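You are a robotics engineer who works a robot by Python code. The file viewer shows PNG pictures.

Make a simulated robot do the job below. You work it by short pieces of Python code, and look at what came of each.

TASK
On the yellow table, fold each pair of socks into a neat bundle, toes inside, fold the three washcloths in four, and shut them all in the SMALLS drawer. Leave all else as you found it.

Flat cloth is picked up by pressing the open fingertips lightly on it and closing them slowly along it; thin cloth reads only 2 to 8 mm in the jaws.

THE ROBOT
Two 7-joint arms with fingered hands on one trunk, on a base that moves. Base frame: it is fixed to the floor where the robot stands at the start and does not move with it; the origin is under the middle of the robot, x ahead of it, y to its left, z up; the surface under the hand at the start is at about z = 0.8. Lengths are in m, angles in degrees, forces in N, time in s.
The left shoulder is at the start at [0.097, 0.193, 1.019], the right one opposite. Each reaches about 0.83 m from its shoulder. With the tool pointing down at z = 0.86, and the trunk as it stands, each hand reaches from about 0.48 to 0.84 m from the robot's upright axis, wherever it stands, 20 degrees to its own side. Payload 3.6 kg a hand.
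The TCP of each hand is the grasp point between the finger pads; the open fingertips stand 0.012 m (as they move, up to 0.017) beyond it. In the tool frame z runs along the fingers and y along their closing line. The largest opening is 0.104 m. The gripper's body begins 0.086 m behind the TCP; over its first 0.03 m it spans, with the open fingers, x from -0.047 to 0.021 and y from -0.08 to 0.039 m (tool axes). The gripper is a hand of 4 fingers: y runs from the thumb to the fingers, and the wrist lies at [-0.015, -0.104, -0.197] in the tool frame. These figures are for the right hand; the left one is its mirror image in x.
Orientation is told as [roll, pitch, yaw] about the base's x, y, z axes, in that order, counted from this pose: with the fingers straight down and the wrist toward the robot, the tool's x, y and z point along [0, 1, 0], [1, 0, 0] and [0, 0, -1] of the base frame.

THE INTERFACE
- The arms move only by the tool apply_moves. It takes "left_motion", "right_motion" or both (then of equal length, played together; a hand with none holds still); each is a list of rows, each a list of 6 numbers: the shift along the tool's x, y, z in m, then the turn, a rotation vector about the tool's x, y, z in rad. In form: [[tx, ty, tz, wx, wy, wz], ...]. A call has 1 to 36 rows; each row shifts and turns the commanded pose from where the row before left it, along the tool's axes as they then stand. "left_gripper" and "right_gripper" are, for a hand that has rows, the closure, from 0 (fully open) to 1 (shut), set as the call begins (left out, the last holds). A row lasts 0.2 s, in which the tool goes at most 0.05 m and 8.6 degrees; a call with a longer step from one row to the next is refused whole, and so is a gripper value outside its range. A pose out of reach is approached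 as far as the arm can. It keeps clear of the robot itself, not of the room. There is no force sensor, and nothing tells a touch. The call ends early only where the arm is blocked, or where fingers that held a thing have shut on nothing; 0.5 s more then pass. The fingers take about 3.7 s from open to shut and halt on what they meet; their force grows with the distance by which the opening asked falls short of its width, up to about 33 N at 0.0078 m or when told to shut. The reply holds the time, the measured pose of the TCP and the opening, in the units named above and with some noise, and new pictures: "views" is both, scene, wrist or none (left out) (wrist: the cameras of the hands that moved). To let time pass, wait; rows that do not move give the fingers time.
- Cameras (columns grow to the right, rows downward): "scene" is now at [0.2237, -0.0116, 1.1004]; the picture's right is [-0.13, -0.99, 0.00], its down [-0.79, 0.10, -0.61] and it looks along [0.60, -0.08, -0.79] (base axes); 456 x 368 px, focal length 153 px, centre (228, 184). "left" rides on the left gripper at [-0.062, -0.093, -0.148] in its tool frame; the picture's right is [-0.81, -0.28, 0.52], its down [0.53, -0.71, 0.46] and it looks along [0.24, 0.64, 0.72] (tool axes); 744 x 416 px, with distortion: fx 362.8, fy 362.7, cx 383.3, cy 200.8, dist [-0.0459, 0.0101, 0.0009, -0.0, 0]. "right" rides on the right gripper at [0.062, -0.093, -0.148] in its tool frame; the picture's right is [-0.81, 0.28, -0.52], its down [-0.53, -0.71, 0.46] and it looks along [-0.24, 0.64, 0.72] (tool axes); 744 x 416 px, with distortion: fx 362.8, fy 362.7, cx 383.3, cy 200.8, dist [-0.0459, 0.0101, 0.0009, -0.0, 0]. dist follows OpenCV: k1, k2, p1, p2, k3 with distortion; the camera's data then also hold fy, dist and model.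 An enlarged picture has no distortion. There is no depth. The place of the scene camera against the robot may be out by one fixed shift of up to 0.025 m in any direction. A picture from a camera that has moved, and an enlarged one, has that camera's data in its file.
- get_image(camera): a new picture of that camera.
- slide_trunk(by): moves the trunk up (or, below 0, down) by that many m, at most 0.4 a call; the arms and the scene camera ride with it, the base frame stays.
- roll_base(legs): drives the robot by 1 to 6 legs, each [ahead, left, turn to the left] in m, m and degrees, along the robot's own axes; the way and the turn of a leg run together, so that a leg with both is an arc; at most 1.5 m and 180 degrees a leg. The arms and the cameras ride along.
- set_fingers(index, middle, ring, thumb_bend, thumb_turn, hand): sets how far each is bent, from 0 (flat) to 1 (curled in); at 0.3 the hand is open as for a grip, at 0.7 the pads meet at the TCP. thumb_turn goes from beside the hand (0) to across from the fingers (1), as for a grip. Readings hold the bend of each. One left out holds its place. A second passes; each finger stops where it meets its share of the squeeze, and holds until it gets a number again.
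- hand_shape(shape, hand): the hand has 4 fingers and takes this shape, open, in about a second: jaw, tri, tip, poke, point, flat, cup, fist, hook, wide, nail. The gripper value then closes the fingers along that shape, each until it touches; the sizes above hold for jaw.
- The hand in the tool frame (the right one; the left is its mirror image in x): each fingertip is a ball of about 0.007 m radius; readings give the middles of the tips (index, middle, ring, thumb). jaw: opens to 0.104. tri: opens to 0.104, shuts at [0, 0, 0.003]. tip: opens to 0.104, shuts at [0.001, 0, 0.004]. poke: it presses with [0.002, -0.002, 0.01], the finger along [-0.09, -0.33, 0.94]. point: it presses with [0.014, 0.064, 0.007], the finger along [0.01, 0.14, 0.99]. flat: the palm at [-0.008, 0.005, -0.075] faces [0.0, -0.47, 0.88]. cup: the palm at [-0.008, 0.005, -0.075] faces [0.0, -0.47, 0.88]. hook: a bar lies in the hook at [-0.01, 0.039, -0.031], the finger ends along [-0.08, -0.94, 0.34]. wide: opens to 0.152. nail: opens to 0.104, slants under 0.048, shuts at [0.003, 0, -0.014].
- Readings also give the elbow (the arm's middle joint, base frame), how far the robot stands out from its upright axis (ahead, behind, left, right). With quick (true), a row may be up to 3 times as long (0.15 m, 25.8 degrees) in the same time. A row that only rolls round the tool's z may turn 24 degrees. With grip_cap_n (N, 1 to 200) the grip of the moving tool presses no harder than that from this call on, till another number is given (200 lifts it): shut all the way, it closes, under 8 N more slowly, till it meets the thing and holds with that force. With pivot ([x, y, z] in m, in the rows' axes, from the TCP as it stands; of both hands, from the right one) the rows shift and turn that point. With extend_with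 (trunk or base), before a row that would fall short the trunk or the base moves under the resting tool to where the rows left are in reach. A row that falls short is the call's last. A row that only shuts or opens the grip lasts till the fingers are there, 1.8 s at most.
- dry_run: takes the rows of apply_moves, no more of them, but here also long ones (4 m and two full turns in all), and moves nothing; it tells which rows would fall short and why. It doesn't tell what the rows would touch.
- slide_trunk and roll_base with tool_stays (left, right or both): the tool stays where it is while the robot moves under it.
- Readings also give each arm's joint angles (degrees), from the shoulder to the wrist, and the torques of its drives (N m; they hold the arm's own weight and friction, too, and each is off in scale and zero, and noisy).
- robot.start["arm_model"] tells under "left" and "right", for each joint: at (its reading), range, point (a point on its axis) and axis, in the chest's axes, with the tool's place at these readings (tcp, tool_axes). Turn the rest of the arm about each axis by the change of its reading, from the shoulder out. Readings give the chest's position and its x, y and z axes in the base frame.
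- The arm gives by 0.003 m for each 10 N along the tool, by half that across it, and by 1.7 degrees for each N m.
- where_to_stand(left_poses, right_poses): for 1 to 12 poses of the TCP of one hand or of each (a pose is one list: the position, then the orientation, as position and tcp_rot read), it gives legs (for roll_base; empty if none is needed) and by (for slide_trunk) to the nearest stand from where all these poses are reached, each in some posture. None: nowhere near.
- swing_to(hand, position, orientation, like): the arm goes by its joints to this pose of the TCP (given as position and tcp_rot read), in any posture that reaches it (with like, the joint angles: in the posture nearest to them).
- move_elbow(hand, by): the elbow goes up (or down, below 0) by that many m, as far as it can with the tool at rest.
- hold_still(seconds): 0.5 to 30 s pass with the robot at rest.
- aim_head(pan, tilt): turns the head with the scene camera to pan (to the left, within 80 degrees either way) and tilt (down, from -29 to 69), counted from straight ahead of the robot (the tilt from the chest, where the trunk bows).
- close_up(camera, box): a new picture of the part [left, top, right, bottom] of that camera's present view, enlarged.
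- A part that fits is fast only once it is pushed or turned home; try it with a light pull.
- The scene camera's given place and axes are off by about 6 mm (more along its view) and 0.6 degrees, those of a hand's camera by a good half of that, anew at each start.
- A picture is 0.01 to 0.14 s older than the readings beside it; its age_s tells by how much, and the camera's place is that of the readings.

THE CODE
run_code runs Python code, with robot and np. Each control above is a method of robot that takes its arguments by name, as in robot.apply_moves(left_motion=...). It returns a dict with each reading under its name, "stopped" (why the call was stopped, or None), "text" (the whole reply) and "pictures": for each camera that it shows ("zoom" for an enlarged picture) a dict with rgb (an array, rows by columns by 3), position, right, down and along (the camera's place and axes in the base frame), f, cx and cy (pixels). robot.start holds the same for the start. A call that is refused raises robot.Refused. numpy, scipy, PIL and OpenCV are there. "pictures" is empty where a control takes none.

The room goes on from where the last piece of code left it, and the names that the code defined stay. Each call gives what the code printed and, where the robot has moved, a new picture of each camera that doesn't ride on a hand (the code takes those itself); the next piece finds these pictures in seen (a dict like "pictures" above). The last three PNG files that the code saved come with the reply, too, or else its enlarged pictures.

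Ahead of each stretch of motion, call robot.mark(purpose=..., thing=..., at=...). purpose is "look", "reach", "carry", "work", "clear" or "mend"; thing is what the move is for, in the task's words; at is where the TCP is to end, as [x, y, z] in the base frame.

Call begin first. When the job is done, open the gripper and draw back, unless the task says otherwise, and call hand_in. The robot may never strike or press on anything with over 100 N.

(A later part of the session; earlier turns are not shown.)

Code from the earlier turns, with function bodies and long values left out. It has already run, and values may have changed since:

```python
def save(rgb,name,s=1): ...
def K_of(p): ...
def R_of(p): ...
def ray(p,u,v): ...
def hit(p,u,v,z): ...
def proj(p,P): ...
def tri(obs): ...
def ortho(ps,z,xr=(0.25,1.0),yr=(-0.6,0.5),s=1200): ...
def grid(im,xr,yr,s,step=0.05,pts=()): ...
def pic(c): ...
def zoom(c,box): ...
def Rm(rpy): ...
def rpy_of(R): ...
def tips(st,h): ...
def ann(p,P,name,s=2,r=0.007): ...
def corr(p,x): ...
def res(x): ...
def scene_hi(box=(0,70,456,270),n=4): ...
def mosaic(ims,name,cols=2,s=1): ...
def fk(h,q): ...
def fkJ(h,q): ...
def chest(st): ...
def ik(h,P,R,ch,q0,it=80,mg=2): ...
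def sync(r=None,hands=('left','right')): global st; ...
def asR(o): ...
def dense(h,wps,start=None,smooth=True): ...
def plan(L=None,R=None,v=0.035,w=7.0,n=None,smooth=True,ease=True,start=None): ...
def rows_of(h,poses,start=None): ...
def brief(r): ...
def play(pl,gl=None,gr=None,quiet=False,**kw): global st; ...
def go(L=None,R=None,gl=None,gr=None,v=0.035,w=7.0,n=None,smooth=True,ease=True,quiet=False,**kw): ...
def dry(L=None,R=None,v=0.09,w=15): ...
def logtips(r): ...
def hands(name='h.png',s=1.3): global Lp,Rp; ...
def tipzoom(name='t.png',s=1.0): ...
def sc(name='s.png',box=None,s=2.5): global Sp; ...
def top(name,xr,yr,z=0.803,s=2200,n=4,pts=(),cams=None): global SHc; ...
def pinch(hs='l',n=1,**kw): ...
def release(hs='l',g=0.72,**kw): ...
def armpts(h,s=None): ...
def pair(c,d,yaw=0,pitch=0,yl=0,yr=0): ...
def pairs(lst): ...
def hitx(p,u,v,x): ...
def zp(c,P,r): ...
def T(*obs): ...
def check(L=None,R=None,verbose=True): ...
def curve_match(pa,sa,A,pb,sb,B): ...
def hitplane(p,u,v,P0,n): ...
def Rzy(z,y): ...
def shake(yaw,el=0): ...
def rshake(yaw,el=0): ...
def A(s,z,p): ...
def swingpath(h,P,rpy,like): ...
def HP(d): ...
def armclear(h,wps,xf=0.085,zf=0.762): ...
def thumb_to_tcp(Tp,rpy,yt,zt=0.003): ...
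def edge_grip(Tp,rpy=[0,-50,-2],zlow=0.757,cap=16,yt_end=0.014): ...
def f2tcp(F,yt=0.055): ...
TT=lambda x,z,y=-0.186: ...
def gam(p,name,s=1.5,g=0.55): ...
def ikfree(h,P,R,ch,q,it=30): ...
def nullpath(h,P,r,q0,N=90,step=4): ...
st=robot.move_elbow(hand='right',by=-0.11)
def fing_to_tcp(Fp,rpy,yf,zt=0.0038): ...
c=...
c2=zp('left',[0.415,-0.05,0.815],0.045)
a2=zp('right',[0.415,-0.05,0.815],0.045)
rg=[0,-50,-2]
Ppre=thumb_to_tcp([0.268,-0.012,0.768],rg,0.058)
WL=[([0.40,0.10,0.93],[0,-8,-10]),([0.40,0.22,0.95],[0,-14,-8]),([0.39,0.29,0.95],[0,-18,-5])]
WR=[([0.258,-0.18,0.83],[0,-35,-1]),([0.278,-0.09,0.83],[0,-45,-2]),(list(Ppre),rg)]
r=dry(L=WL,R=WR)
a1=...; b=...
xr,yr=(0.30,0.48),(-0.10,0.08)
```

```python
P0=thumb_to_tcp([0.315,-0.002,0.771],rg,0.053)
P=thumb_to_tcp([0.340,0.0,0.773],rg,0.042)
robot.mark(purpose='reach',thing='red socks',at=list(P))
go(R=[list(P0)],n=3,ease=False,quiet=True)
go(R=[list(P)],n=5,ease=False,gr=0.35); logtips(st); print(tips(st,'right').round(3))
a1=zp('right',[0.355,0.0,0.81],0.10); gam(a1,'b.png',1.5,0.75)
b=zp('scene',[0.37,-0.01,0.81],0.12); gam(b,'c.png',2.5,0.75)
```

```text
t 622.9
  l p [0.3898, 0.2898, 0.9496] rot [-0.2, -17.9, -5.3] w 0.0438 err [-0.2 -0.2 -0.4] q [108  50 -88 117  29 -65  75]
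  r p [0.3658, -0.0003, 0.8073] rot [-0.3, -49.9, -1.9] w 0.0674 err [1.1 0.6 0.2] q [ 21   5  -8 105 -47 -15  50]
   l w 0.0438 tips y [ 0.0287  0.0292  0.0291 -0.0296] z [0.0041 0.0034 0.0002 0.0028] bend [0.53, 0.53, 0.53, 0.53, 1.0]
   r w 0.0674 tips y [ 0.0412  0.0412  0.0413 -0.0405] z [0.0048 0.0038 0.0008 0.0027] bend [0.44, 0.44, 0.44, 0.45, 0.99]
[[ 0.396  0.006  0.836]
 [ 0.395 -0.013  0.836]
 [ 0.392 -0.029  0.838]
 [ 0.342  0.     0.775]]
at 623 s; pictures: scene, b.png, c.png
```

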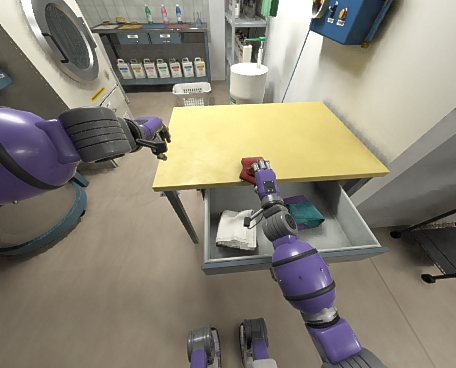

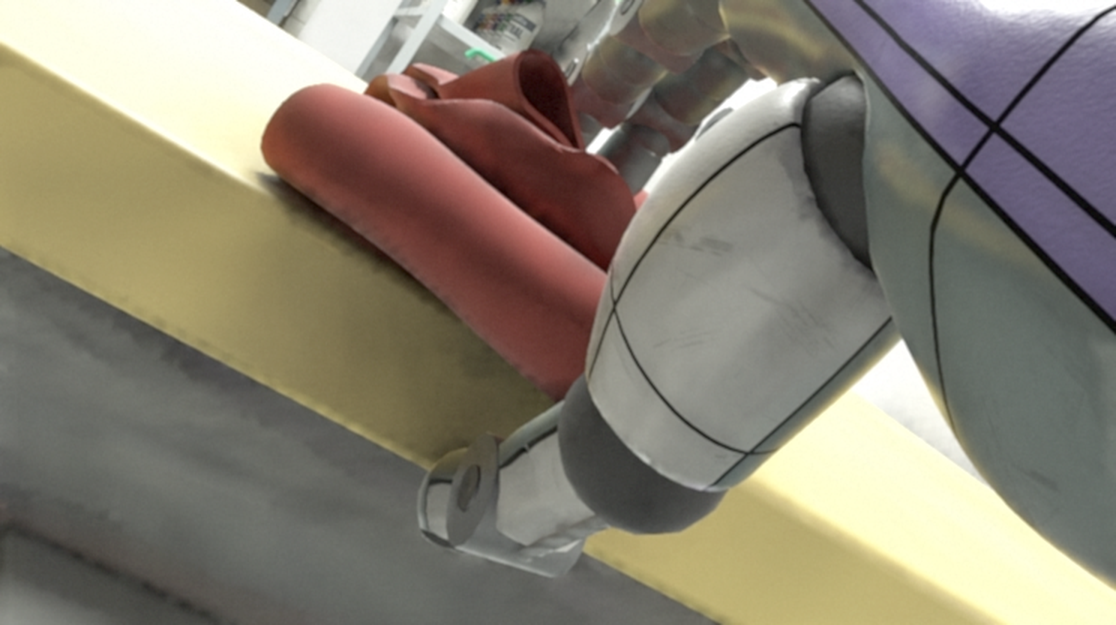

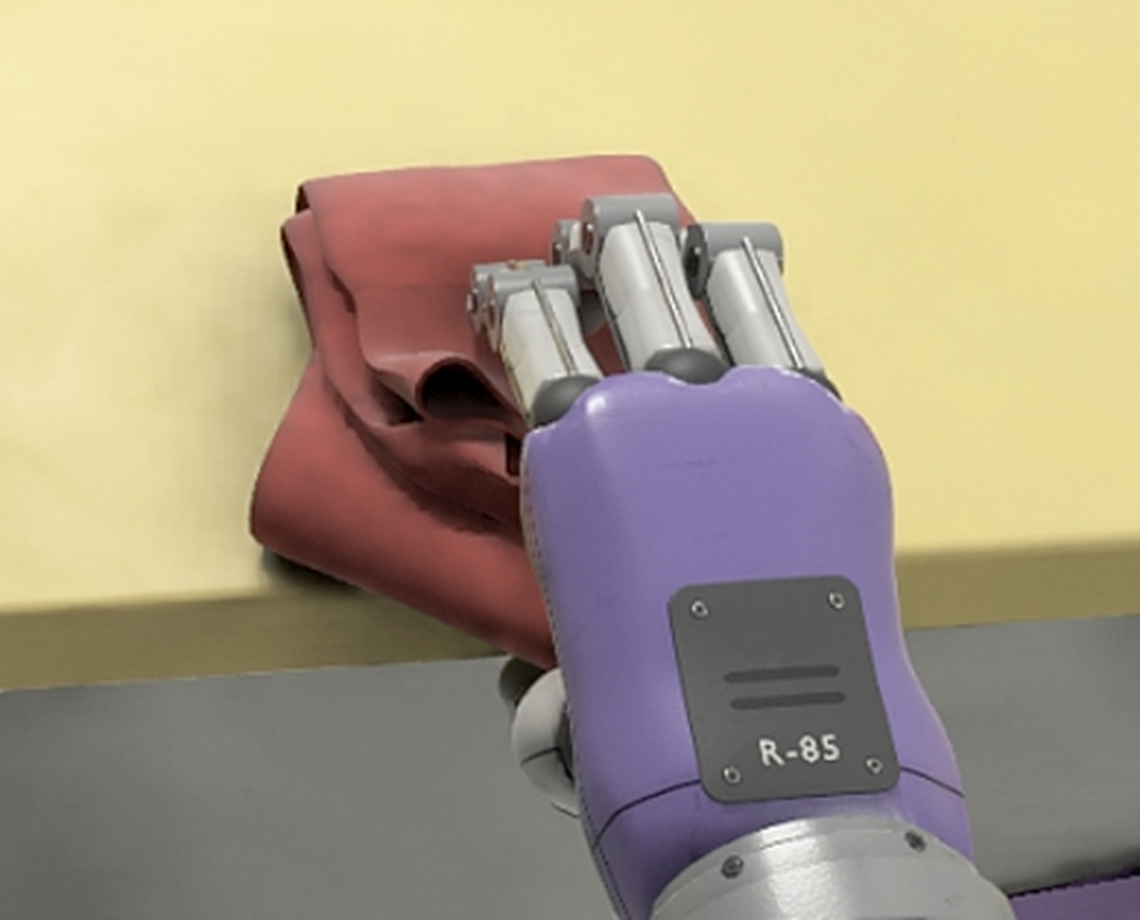

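```python
R_=Rm(rg); rows=[]
for k in range(1,9):
    sep=max(0.031,0.083-0.0068*k); zt=max(0.773,0.821-sep*0.766)
    rows.append((thumb_to_tcp([0.340,0.0,zt],rg,sep/2),R_))
robot.mark(purpose='reach',thing='red socks',at=list(rows[-1][0]))
play({'right':rows},gr=1,grip_cap_n=14); logtips(st); print(tips(st,'right').round(3))
a1=zp('right',[0.35,0.0,0.81],0.10); gam(a1,'b.png',1.5,0.75)
b=zp('scene',[0.36,-0.01,0.81],0.12); gam(b,'c.png',2.5,0.75)
```

```text
t 625.2
  l p [0.3898, 0.2898, 0.9499] rot [-0.2, -17.9, -5.3] w 0.0438 err [-0.2 -0.2 -0.1] q [108  50 -88 117  29 -65  75]
  r p [0.3489, 0.0008, 0.8116] rot [-0.3, -50.0, -1.8] w 0.0189 err [1.2 1.1 0.5] q [ 18   5  -8 109 -47 -16  49]
   l w 0.0438 tips y [ 0.0287  0.0292  0.0291 -0.0296] z [0.0041 0.0034 0.0002 0.0028] bend [0.53, 0.53, 0.53, 0.53, 1.0]
   r w 0.0189 tips y [ 0.016   0.017   0.0162 -0.0199] z [0.0047 0.0052 0.0001 0.0031] bend [0.62, 0.62, 0.64, 0.61, 1.0]
[[ 0.363  0.007  0.821]
 [ 0.363 -0.01   0.821]
 [ 0.358 -0.028  0.824]
 [ 0.338  0.001  0.794]]
at 627 s; pictures: scene, b.png, c.png
```

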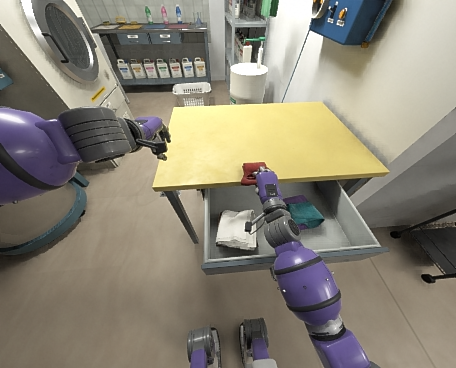

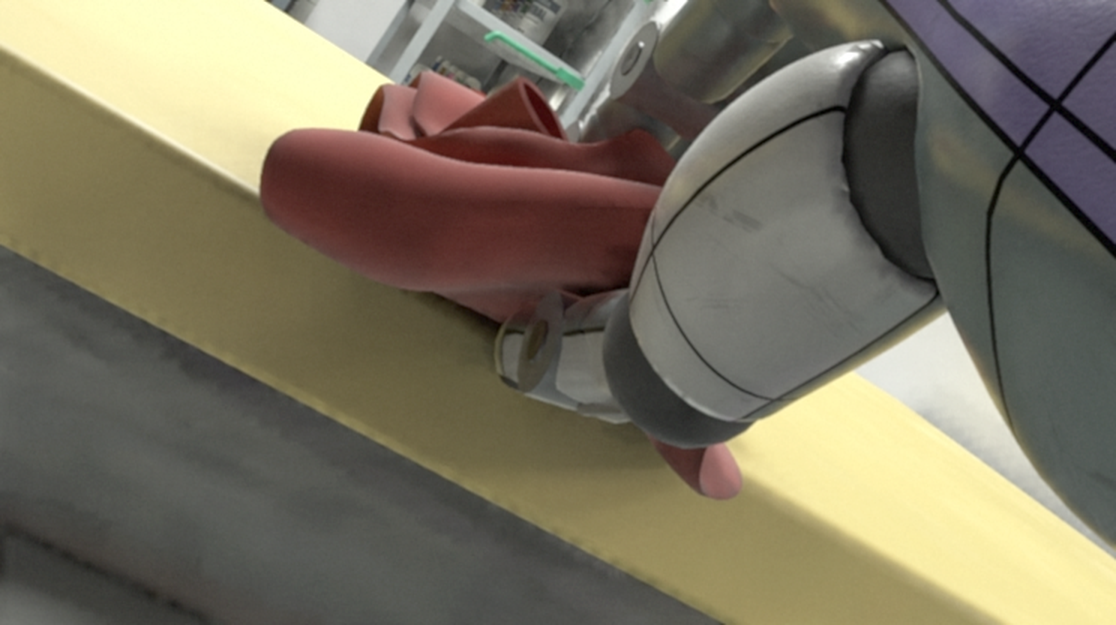

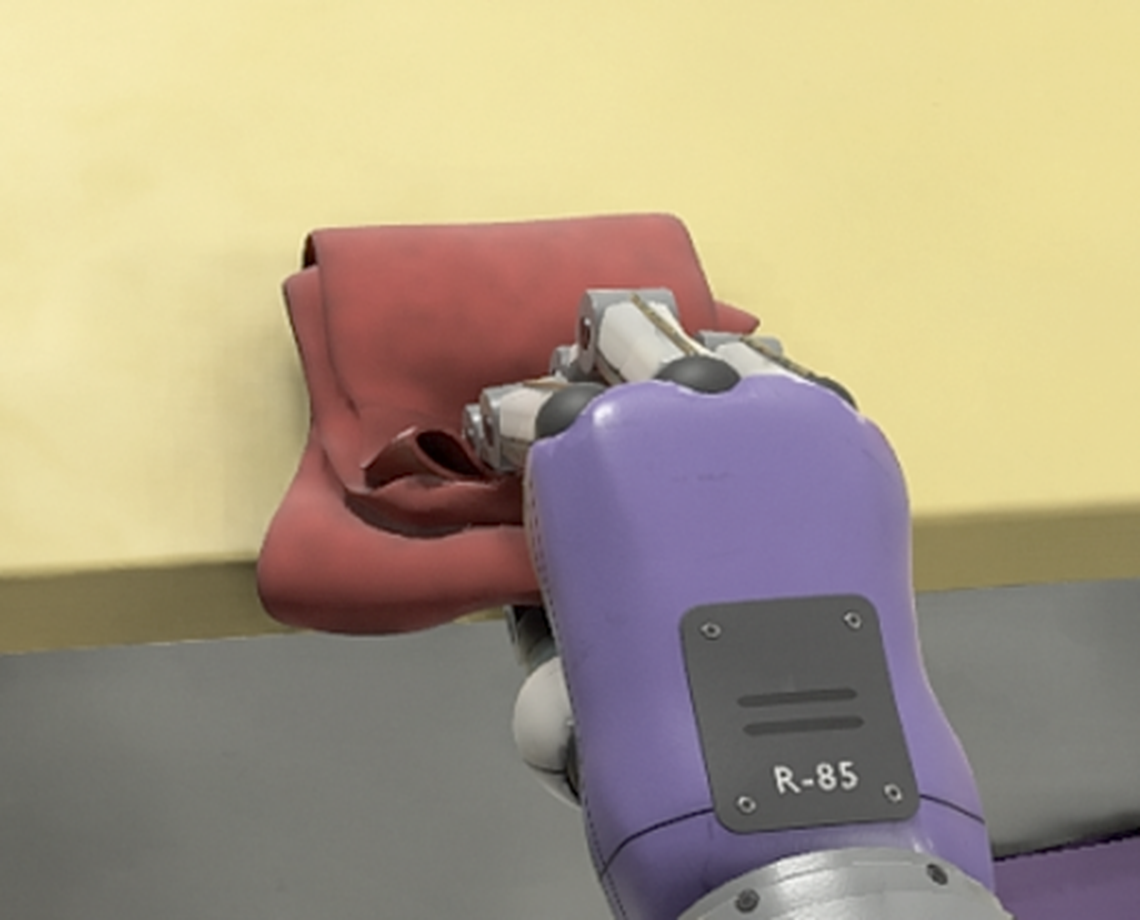

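```python
W=[[0.342,-0.002,0.835],[0.305,-0.022,0.842],([0.283,-0.042,0.815],[0,-45,-2]),([0.30,-0.046,0.755],[0,-33,-2]),([0.30,-0.046,0.728],[0,-28,-2])]
W2=[([0.277,-0.046,0.70],[0,-22,-2]),([0.257,-0.046,0.683],[0,-17,-2])]
armclear('right',W+W2); r=dry(R=W+W2)
robot.mark(purpose='carry',thing='red socks',at=[0.257,-0.046,0.683])
go(R=W,v=0.018); logtips(st)
a1=zp('right',[0.29,-0.045,0.70],0.12); gam(a1,'b.png',1.5,0.75)
b=zp('scene',[0.28,-0.045,0.70],0.15); gam(b,'c.png',2.5,0.75)
```

```text
clear over drawer front: forearm 0.029 camera 0.018 hand 0.013 q [ 15.  29. -19. 110. -14. -42.  45.] elbow [-0.16 -0.17  0.88]
4 rows: every row is in reach
right fingertips at the last pose, as now bent (base frame): [[0.271, -0.038, 0.68], [0.27, -0.056, 0.681], [0.262, -0.072, 0.683], [0.247, -0.044, 0.676]]
t 629.7
  l p [0.3899, 0.2897, 0.9498] rot [-0.2, -17.9, -5.3] w 0.0438 err [-0.1 -0.3 -0.2] q [108  50 -88 117  29 -65  75]
  r p [0.3007, -0.045, 0.7273] rot [-0.2, -27.8, -2.0] w 0.0010 err [ 0.7  1.  -0.7] q [ 17  24 -16 110 -21 -36  45]
   l w 0.0438 tips y [ 0.0287  0.0292  0.0291 -0.0296] z [0.0041 0.0034 0.0002 0.0028] bend [0.53, 0.53, 0.53, 0.53, 1.0]
   r w 0.001 tips y [ 0.0087  0.0087  0.0021 -0.0133] z [ 0.0048  0.0045 -0.0007  0.0037] bend [0.66, 0.68, 0.71, 0.68, 1.0]
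at 633 s; pictures: scene, b.png, c.png
```

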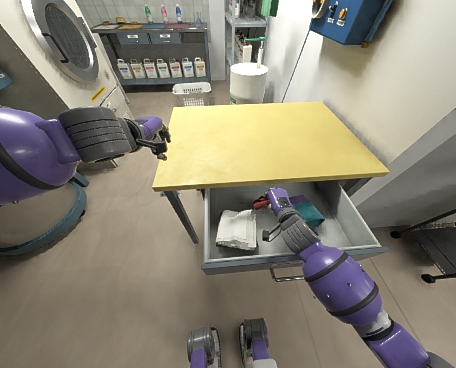

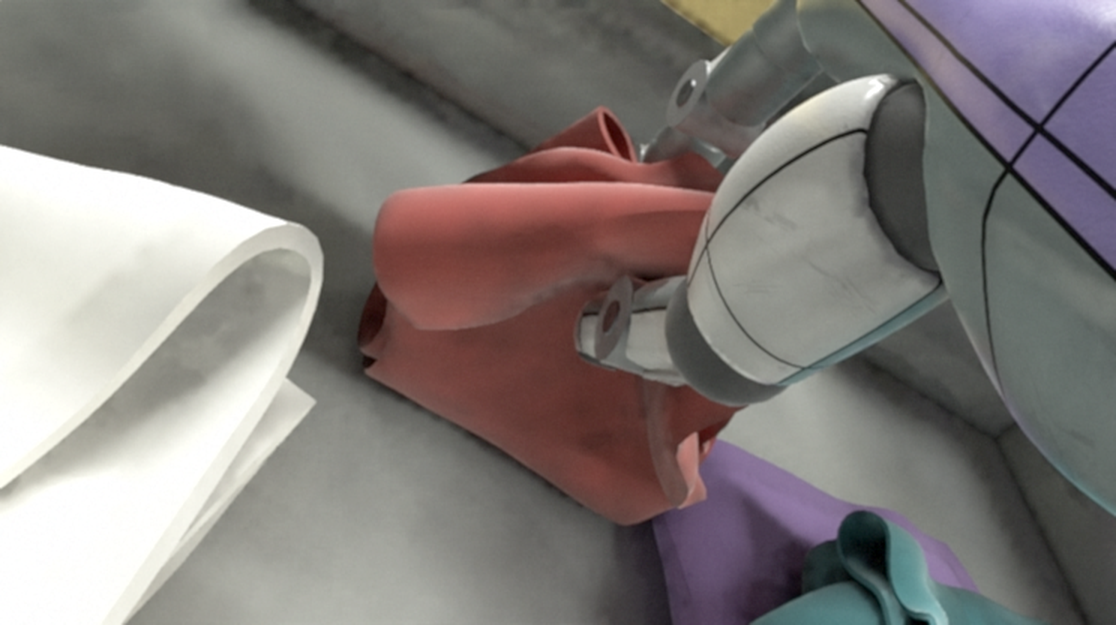

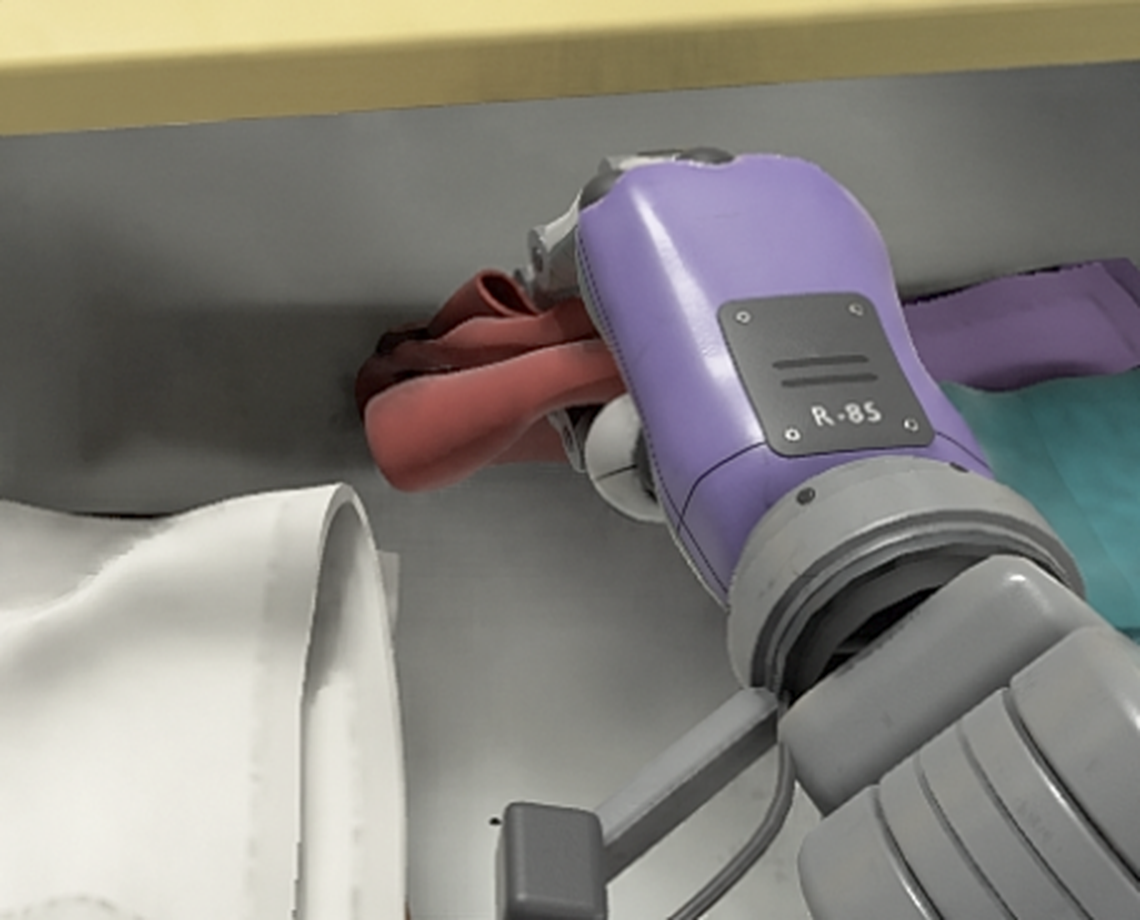

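```python
W2=[([0.278,-0.049,0.703],[0,-22,-2]),([0.256,-0.051,0.684],[0,-17,-2]),([0.248,-0.052,0.676],[0,-14,-2])]
armclear('right',W2)
go(R=W2,v=0.014); logtips(st); print(tips(st,'right').round(3))
a1=zp('right',[0.25,-0.045,0.68],0.12); gam(a1,'b.png',1.5,0.75)
b=zp('scene',[0.26,-0.045,0.69],0.15); gam(b,'c.png',2.5,0.75)
```

```text
clear over drawer front: forearm 0.030 camera 0.016 hand 0.010 q [ 15.  30. -19. 110. -10. -44.  43.] elbow [-0.16 -0.18  0.89]
t 638.5
  l p [0.3897, 0.2899, 0.9498] rot [-0.2, -17.9, -5.3] w 0.0438 err [-0.3 -0.1 -0.2] q [108  50 -88 117  29 -65  75]
  r p [0.249, -0.0508, 0.6779] rot [0.2, -14.3, -2.2] w 0.0009 err [1.  1.2 1.9] q [ 15  30 -19 111 -10 -44  44]
   l w 0.0438 tips y [ 0.0287  0.0292  0.0291 -0.0296] z [0.0041 0.0034 0.0002 0.0028] bend [0.53, 0.53, 0.53, 0.53, 1.0]
   r w 0.0009 tips y [ 0.0079  0.008   0.0021 -0.0137] z [ 0.0056  0.0041 -0.0007  0.0044] bend [0.67, 0.69, 0.71, 0.68, 1.0]
[[ 0.258 -0.044  0.674]
 [ 0.257 -0.062  0.676]
 [ 0.25  -0.078  0.679]
 [ 0.237 -0.049  0.67 ]]
at 639 s; pictures: scene, b.png, c.png
```

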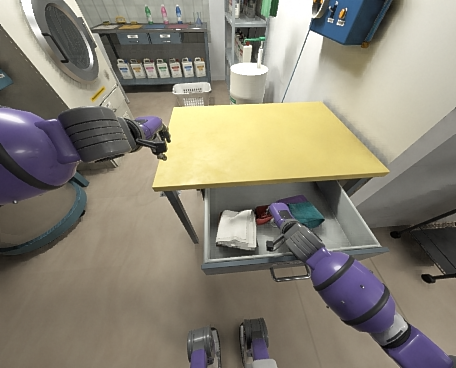

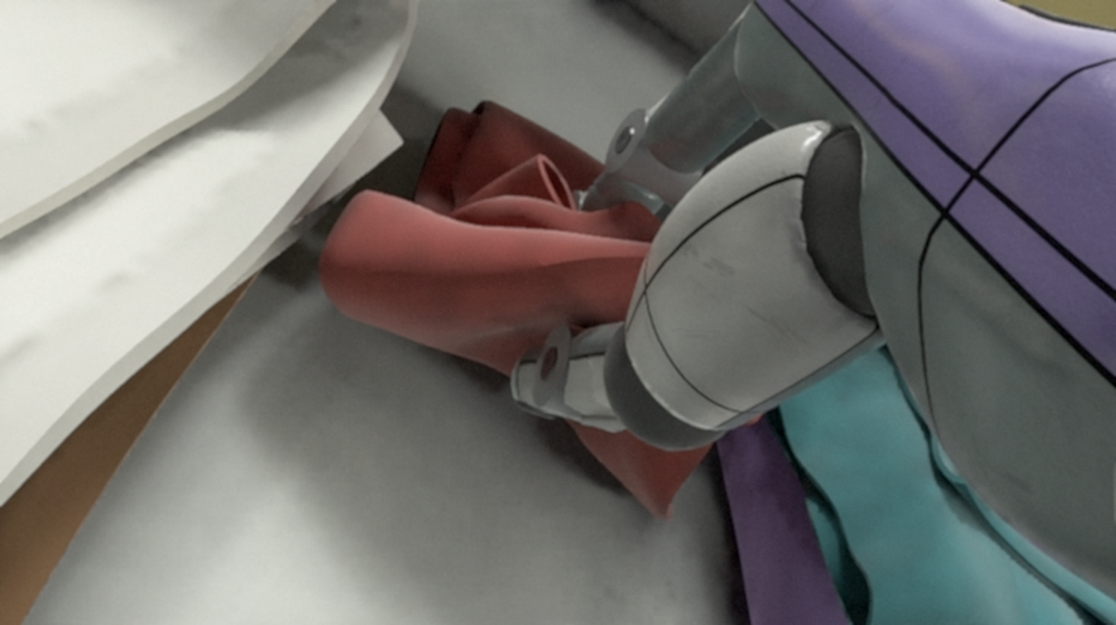

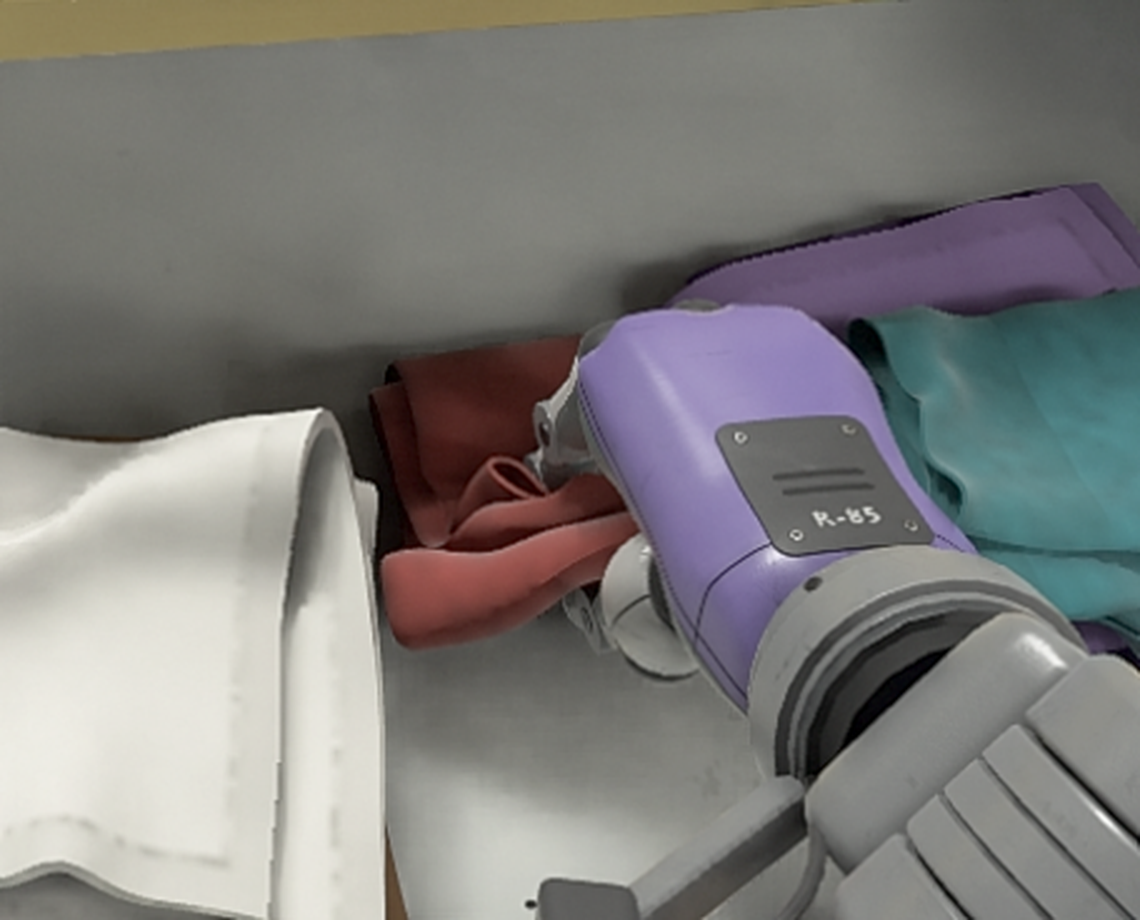

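```python
robot.mark(purpose='clear',thing='red socks',at=[0.22,-0.07,0.82])
W=[([0.217,-0.052,0.684],[0,-9,-2])]; armclear('right',W)
go(R=W,n=8,ease=False,gr=0.3,quiet=True); print(tips(st,'right').round(3))
go(R=[([0.213,-0.052,0.72],[0,-9,-2]),([0.205,-0.085,0.80],[0,-12,-3])],v=0.022)
a1=zp('right',[0.25,-0.045,0.68],0.11); gam(a1,'b.png',1.5,0.75)
b=zp('scene',[0.26,-0.045,0.69],0.12); gam(b,'c.png',2.5,0.75)
```

```text
clear over drawer front: forearm 0.041 camera 0.021 hand 0.007 q [ 12.  33. -19. 117.  -6. -51.  43.] elbow [-0.17 -0.2   0.9 ]
[[ 0.262 -0.047  0.686]
 [ 0.26  -0.063  0.687]
 [ 0.259 -0.081  0.691]
 [ 0.175 -0.049  0.674]]
t 642.7
  l p [0.3898, 0.2898, 0.9498] rot [-0.2, -17.9, -5.3] w 0.0438 err [-0.2 -0.2 -0.2] q [108  50 -88 117  29 -65  75]
  r p [0.2059, -0.0834, 0.7998] rot [0.1, -11.9, -3.1] w 0.0737 err [ 0.9  1.6 -0.2] q [  7  44  -8 138   5 -63  44]
at 643 s; pictures: scene, b.png, c.png
```

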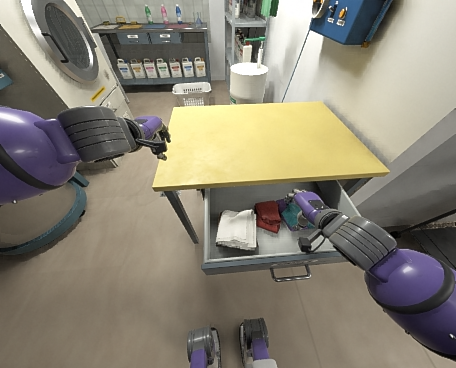

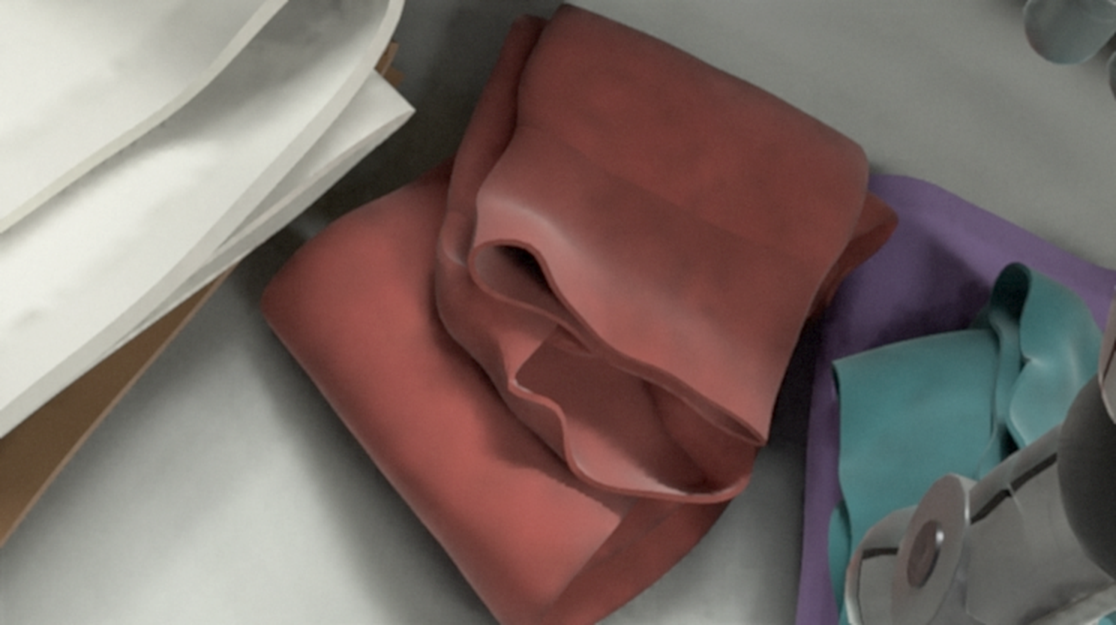

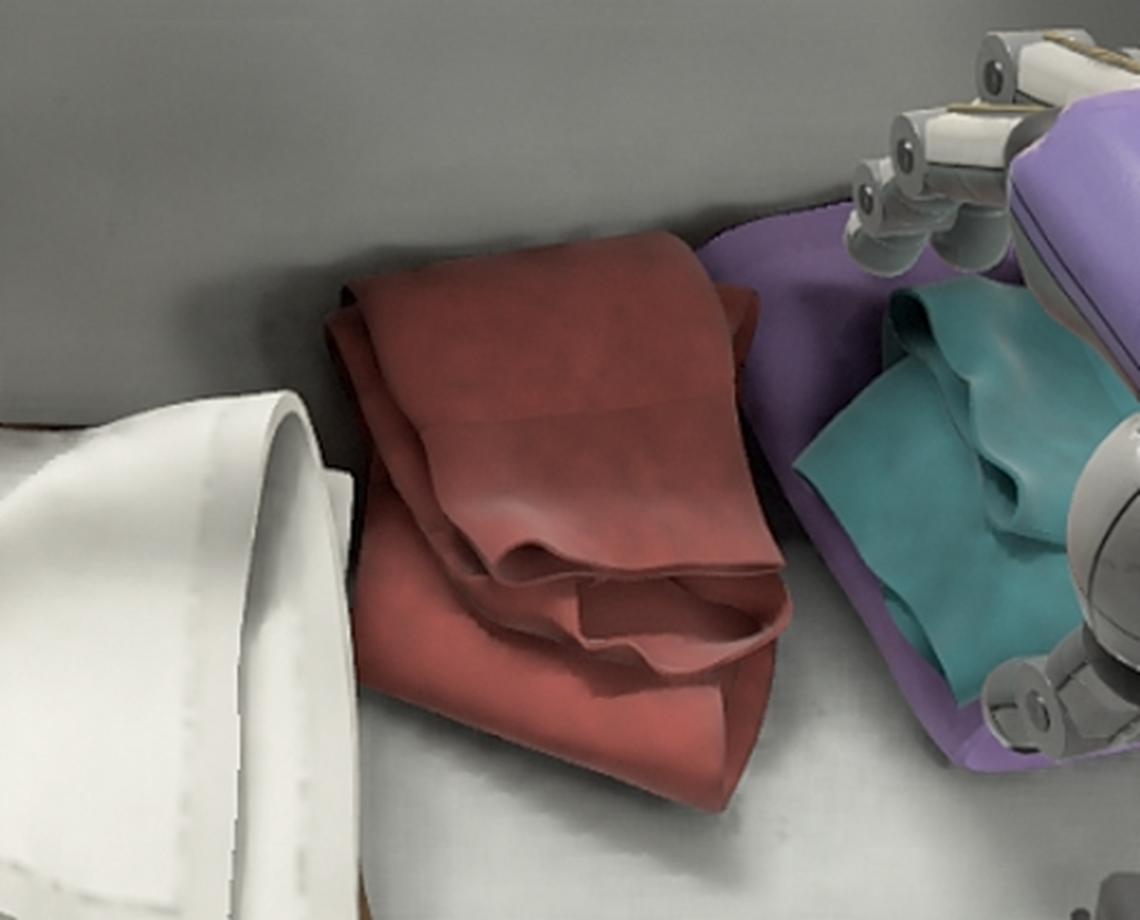

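```python
Rp=pic('right'); gam(Rp,'a.png',1.5,0.85)
a2=zp('right',[0.20,0.04,0.68],0.09); gam(a2,'b.png',1.5,1.0)
top('t.png',(0.08,0.40),(-0.34,0.22),z=0.69,s=2000)
```

```text
at 643 s; pictures: a.png, b.png, t.png
```

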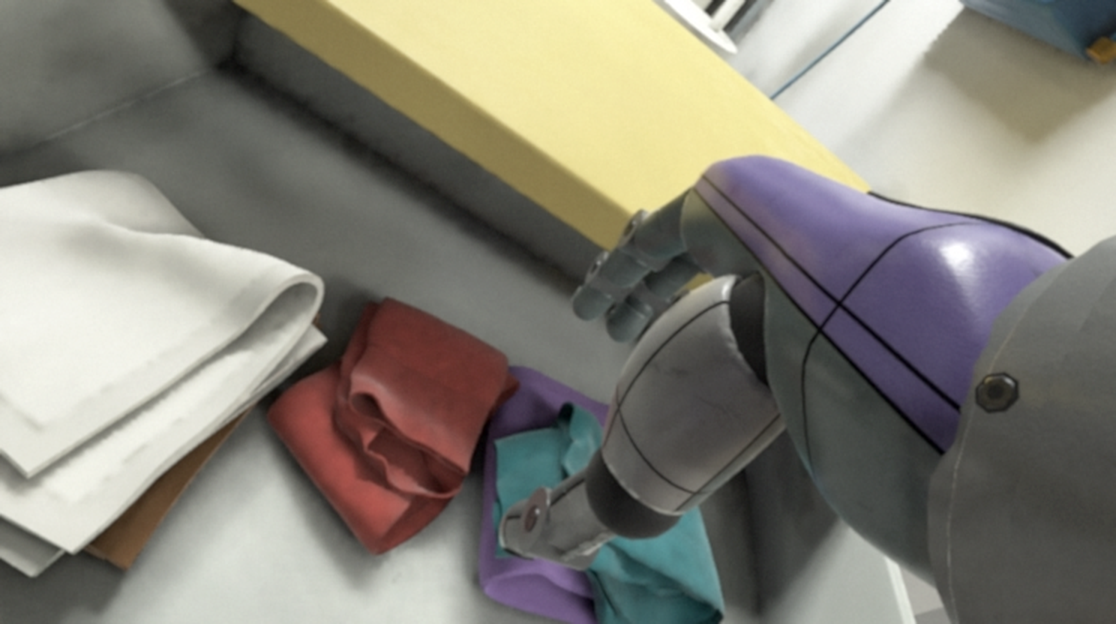

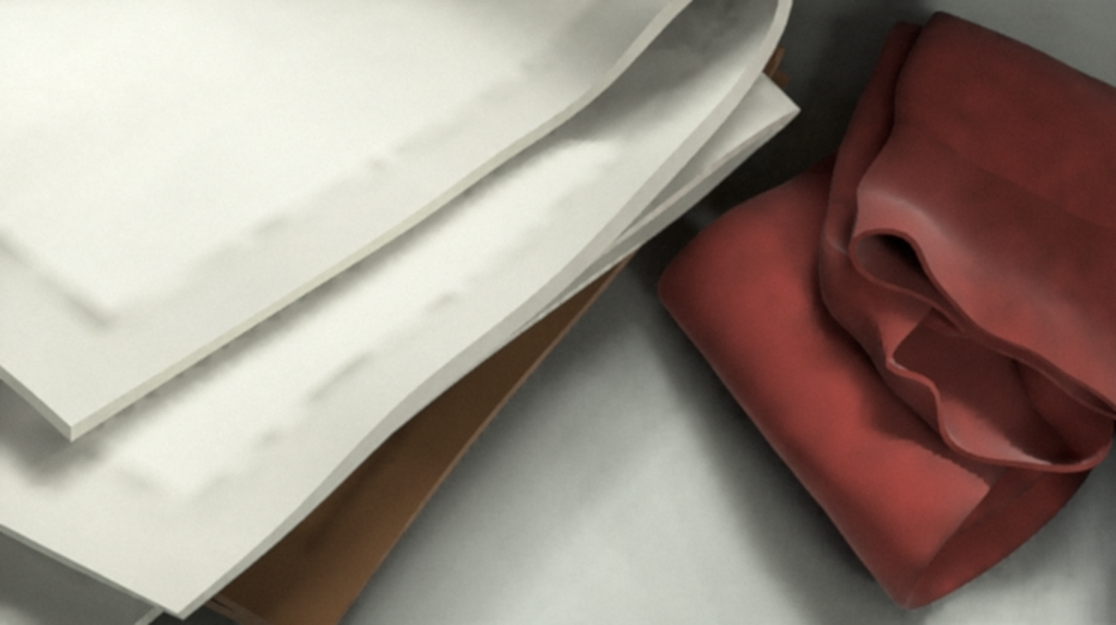

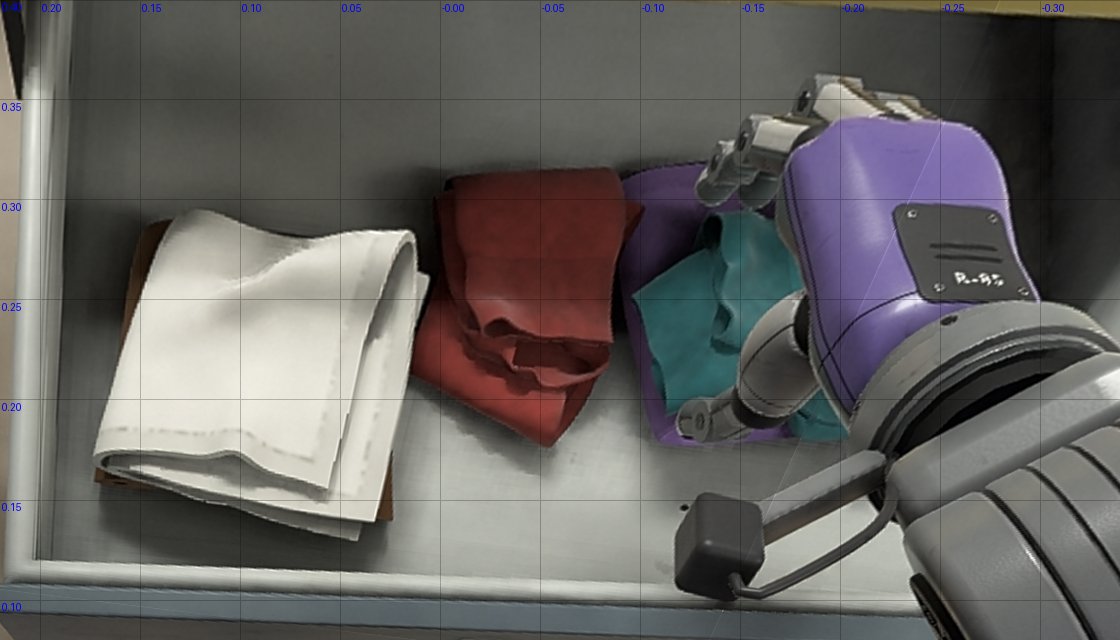

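```python
b=zp('scene',[0.23,0.085,0.69],0.13); save(b['rgb'],'c.png',2.5)
for nm,pa,pb in [('top corner',(28,474),(765,772)),('2nd corner',(74,552),(890,840)),('low corner',(33,575),(862,893)),('loop top',(312,274),(825,212)),('brown corner',(125,570),(932,832)),('low far',(326,340),(884,288))]:
    print(nm,T((Rp,1.5,*pa),(b,2.5,*pb)))
print(st['text'])
```

```text
top corner (array([0.159, 0.056, 0.692]), array([4.2, 4.2]))
2nd corner (array([0.145, 0.031, 0.682]), array([4.7, 4.7]))
low corner (array([0.138, 0.038, 0.673]), array([4.8, 4.8]))
loop top (array([0.269, 0.021, 0.724]), array([2.4, 2.4]))
brown corner (array([0.151, 0.017, 0.662]), array([4.7, 4.7]))
low far (array([0.265, 0.003, 0.69 ]), array([3.4, 3.4]))
t: 642.7
left_position: [0.3898, 0.2898, 0.9498]
left_tcp_rot: [-0.2, -17.9, -5.3]
left_grip_width: 0.0438
left_shape: jaw
left_bend: [0.53, 0.53, 0.53, 0.53, 1.0]
left_fingertips: [[-0.0057, 0.0287, 0.0041], [0.0109, 0.0292, 0.0034], [0.0279, 0.0291, 0.0002], [-0.0003, -0.0296, 0.0028]]
left_joint angles: [108.4, 49.9, -88.3, 117.1, 29.1, -65.4, 75.0]
left_joint torques: [13.4, -0.02, 7.2, 2.28, -0.92, 0.27, 0.14]
left_elbow: [0.093, 0.574, 1.122]
right_position: [0.2059, -0.0834, 0.7998]
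right_tcp_rot: [0.1, -11.9, -3.1]
right_grip_width: 0.0737
right_shape: jaw
right_bend: [0.42, 0.42, 0.42, 0.42, 0.99]
right_fingertips: [[0.0059, 0.0444, 0.0045], [-0.0105, 0.0428, 0.0035], [-0.0286, 0.0434, -0.0002], [0.0001, -0.0438, 0.0034]]
right_joint angles: [7.1, 43.9, -7.6, 137.6, 4.8, -63.4, 44.1]
right_joint torques: [3.18, 5.4, 3.93, 5.16, -0.58, 0.56, 0.01]
right_elbow: [-0.179, -0.247, 0.939]
right joints allow a turn about the tool's z of: [110.0, -50.0]
trunk travel left (down, up): [-0.395, 0.141]
robot x, y, heading: [-0.1935, 0.1584, 0.3]
stands out: [0.64, 0.26, 0.48, 0.48]
chest position: [-0.1424, 0.1596, 1.1708]
chest axes: [[0.8773, 0.0047, -0.4798], [-0.0053, 1.0, 0.0], [0.4798, 0.0025, 0.8774]]
head pan, tilt: [-7.2, 52.5]
at 643 s; pictures: c.png
```

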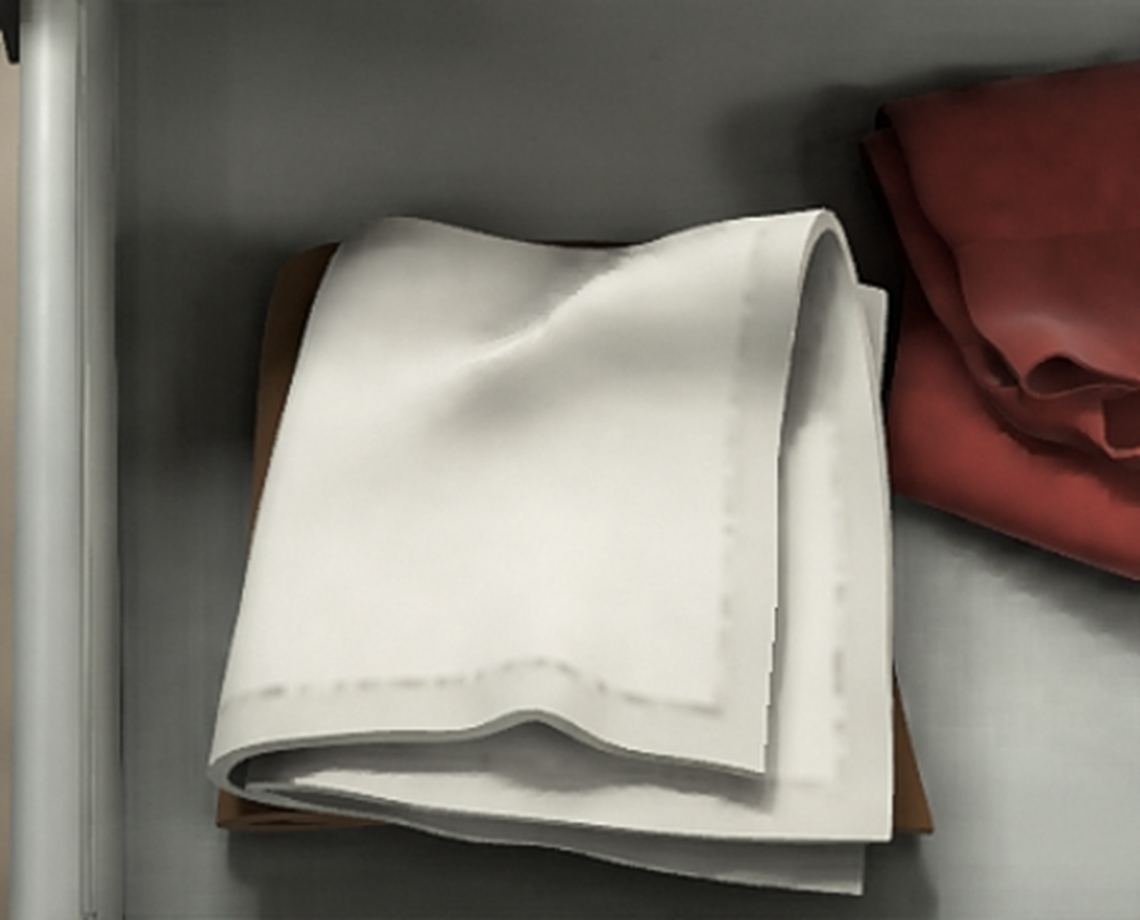

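```python
sc('s.png',[185,215,395,300],2.4)
ax=np.array([1,-0.042,0]); ax/=np.linalg.norm(ax)
for p0,p1 in [(-20,-40),(-30,-40),(-38,-38)]:
    W=[([0.13,-0.075,0.835],[0,-15,-2.4]),([0.035,-0.06,0.815],[0,p0+3,-2.4]),([0.015,-0.054,0.73],[0,p0,-2.4]),([0.06,-0.056,0.725],[0,p0,-2.4]),([0.345,-0.068,0.725],[0,p1,-2.4])]
    print(p0,p1); r=dry(R=W,v=0.05); check(R=W[:3]); check(R=W)
```

```text
-20 -40
13 rows: right hand would fall short: row 1, 2, 3, 4 (row 1: joint 4 at its end (1 is at the shoulder); short by 0.015 m and 0.0 degrees; another posture of the arm reaches the last pose; with extend_with the robot looks for a place from which the rows are in reach)
right fingertips at the last pose, as now bent (base frame): [[0.382, -0.062, 0.75], [0.381, -0.079, 0.749], [0.378, -0.096, 0.753], [0.314, -0.065, 0.694]]
right clear: wall 0.446 box 0.700 table 0.280 ikerr 0.0604 q [-40  26  -7 135 -63 -25  80] elbow [-0.38 -0.17  1.03]
right clear: wall 0.445 box 0.620 table 0.132 ikerr 0.0601 q [ 21  22 -14  97 -50 -20  72] elbow [-0.14 -0.14  0.87]
-30 -40
13 rows: right hand would fall short: row 1, 2, 3, 4 (row 1: joint 4 at its end (1 is at the shoulder); short by 0.015 m and 0.0 degrees; another posture of the arm reaches the last pose; with extend_with the robot looks for a place from which the rows are in reach)
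right fingertips at the last pose, as now bent (base frame): [[0.382, -0.062, 0.75], [0.381, -0.079, 0.749], [0.378, -0.096, 0.753], [0.314, -0.065, 0.694]]
right clear: wall 0.446 box 0.700 table 0.280 ikerr 0.0539 q [-38 -14  14 128 -67  19  67] elbow [-0.39  0.03  1.01]
right clear: wall 0.445 box 0.620 table 0.132 ikerr 0.0538 q [ 20  22 -14  97 -49 -19  71] elbow [-0.14 -0.14  0.87]
-38 -38
13 rows: right hand would fall short: row 1, 2, 3, 4, 5, 6 (row 1: joint 4 at its end (1 is at the shoulder); short by 0.016 m and 0.0 degrees; another posture of the arm reaches the last pose; with extend_with the robot looks for a place from which the rows are in reach)
right fingertips at the last pose, as now bent (base frame): [[0.383, -0.063, 0.749], [0.381, -0.08, 0.748], [0.379, -0.096, 0.752], [0.313, -0.066, 0.695]]
right clear: wall 0.446 box 0.701 table 0.280 ikerr 0.0500 q [-34 -21  20 121 -54  33  52] elbow [-0.37  0.07  1.  ]
right clear: wall 0.445 box 0.620 table 0.130 ikerr 0.0503 q [ 21  24 -16  98 -43 -23  68] elbow [-0.13 -0.15  0.87]
at 643 s; pictures: scene, s.png
```

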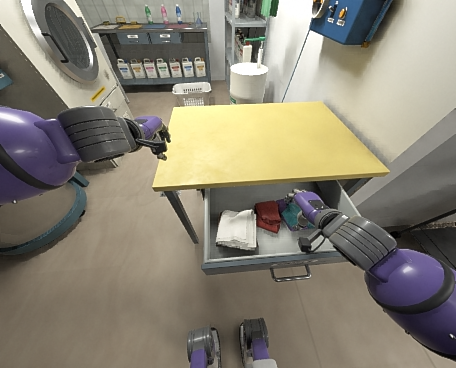

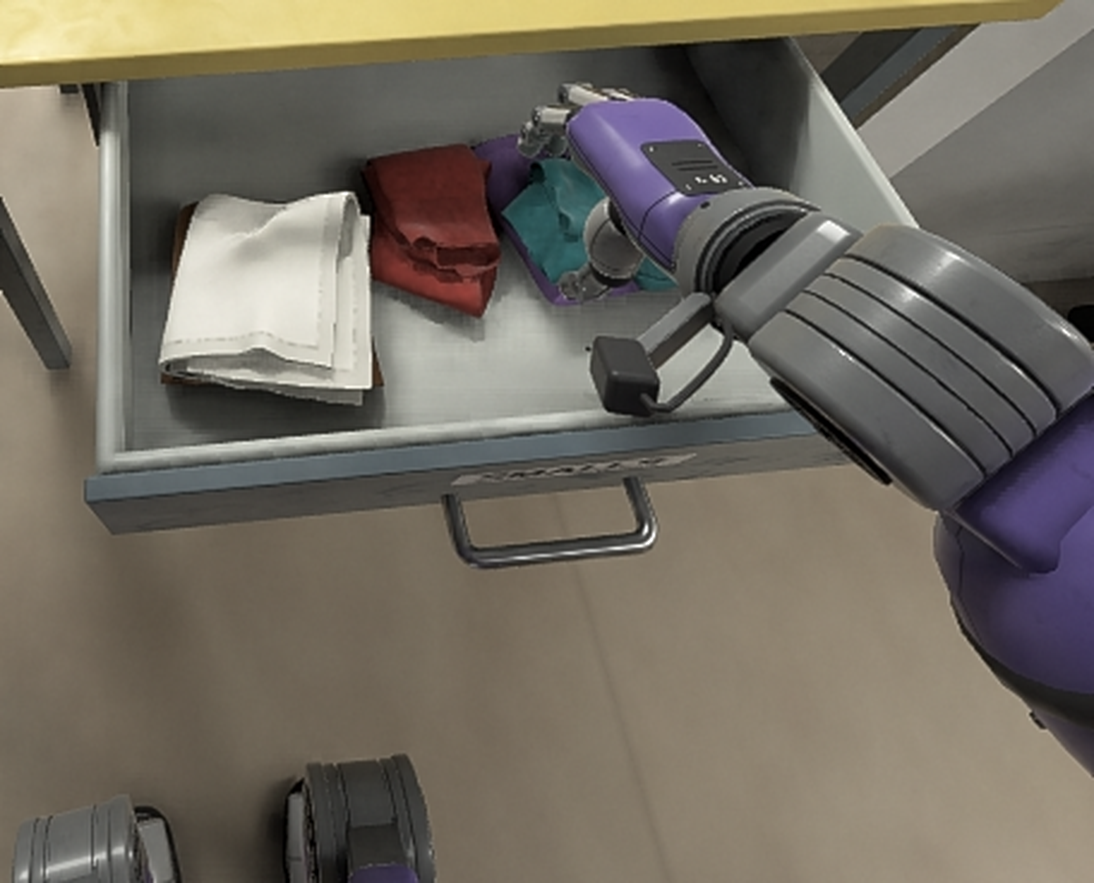

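```python
print([hit(Sp,u/2.4,v/2.4,0.76).round(3) for u,v in [(90,503),(450,466),(810,432)]],[hit(Sp,u/2.4,v/2.4,0.675).round(3) for u,v in [(465,555),(650,530),(635,480)]])
for p0,p1 in [(-25,-38),(-32,-36)]:
    W=[([0.15,-0.18,0.805],[0,-14,-2.4]),([0.06,-0.215,0.80],[0,-18,-2.4]),([0.012,-0.20,0.76],[0,p0+3,-2.4]),([0.02,-0.165,0.682],[0,p0,-2.4]),([0.06,-0.165,0.678],[0,p0,-2.4]),([0.345,-0.177,0.678],[0,p1,-2.4])]
    print(p0,p1); r=dry(R=W,v=0.04); check(R=W[:4]); check(R=W)
```

```text
[array([0.083, 0.212, 0.76 ]), array([0.077, 0.013, 0.76 ]), array([ 0.069, -0.196,  0.76 ])] [array([ 0.039, -0.005,  0.675]), array([ 0.038, -0.125,  0.675]), array([ 0.066, -0.127,  0.675])]
-25 -38
18 rows: every row is in reach
right fingertips at the last pose, as now bent (base frame): [[0.383, -0.171, 0.702], [0.381, -0.188, 0.701], [0.379, -0.205, 0.705], [0.313, -0.174, 0.648]]
right clear: wall 0.357 box 0.679 table 0.266 ikerr 0.0001 q [-35  17  15 115  -2   8  25] elbow [-0.38 -0.13  1.  ]
right clear: wall 0.336 box 0.594 table 0.129 ikerr 0.0001 q [22 24 -1 80 -2  1 26] elbow [-0.13 -0.16  0.87]
-32 -36
18 rows: every row is in reach
right fingertips at the last pose, as now bent (base frame): [[0.383, -0.171, 0.7], [0.382, -0.188, 0.7], [0.38, -0.205, 0.704], [0.311, -0.174, 0.65]]
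right clear: wall 0.357 box 0.679 table 0.266 ikerr 0.0001 q [-33  14  16 109  -2  19  24] elbow [-0.38 -0.12  0.99]
right clear: wall 0.336 box 0.594 table 0.126 ikerr 0.0001 q [22 25 -2 82 -1 -2 27] elbow [-0.13 -0.16  0.88]
at 643 s; pictures: scene
```

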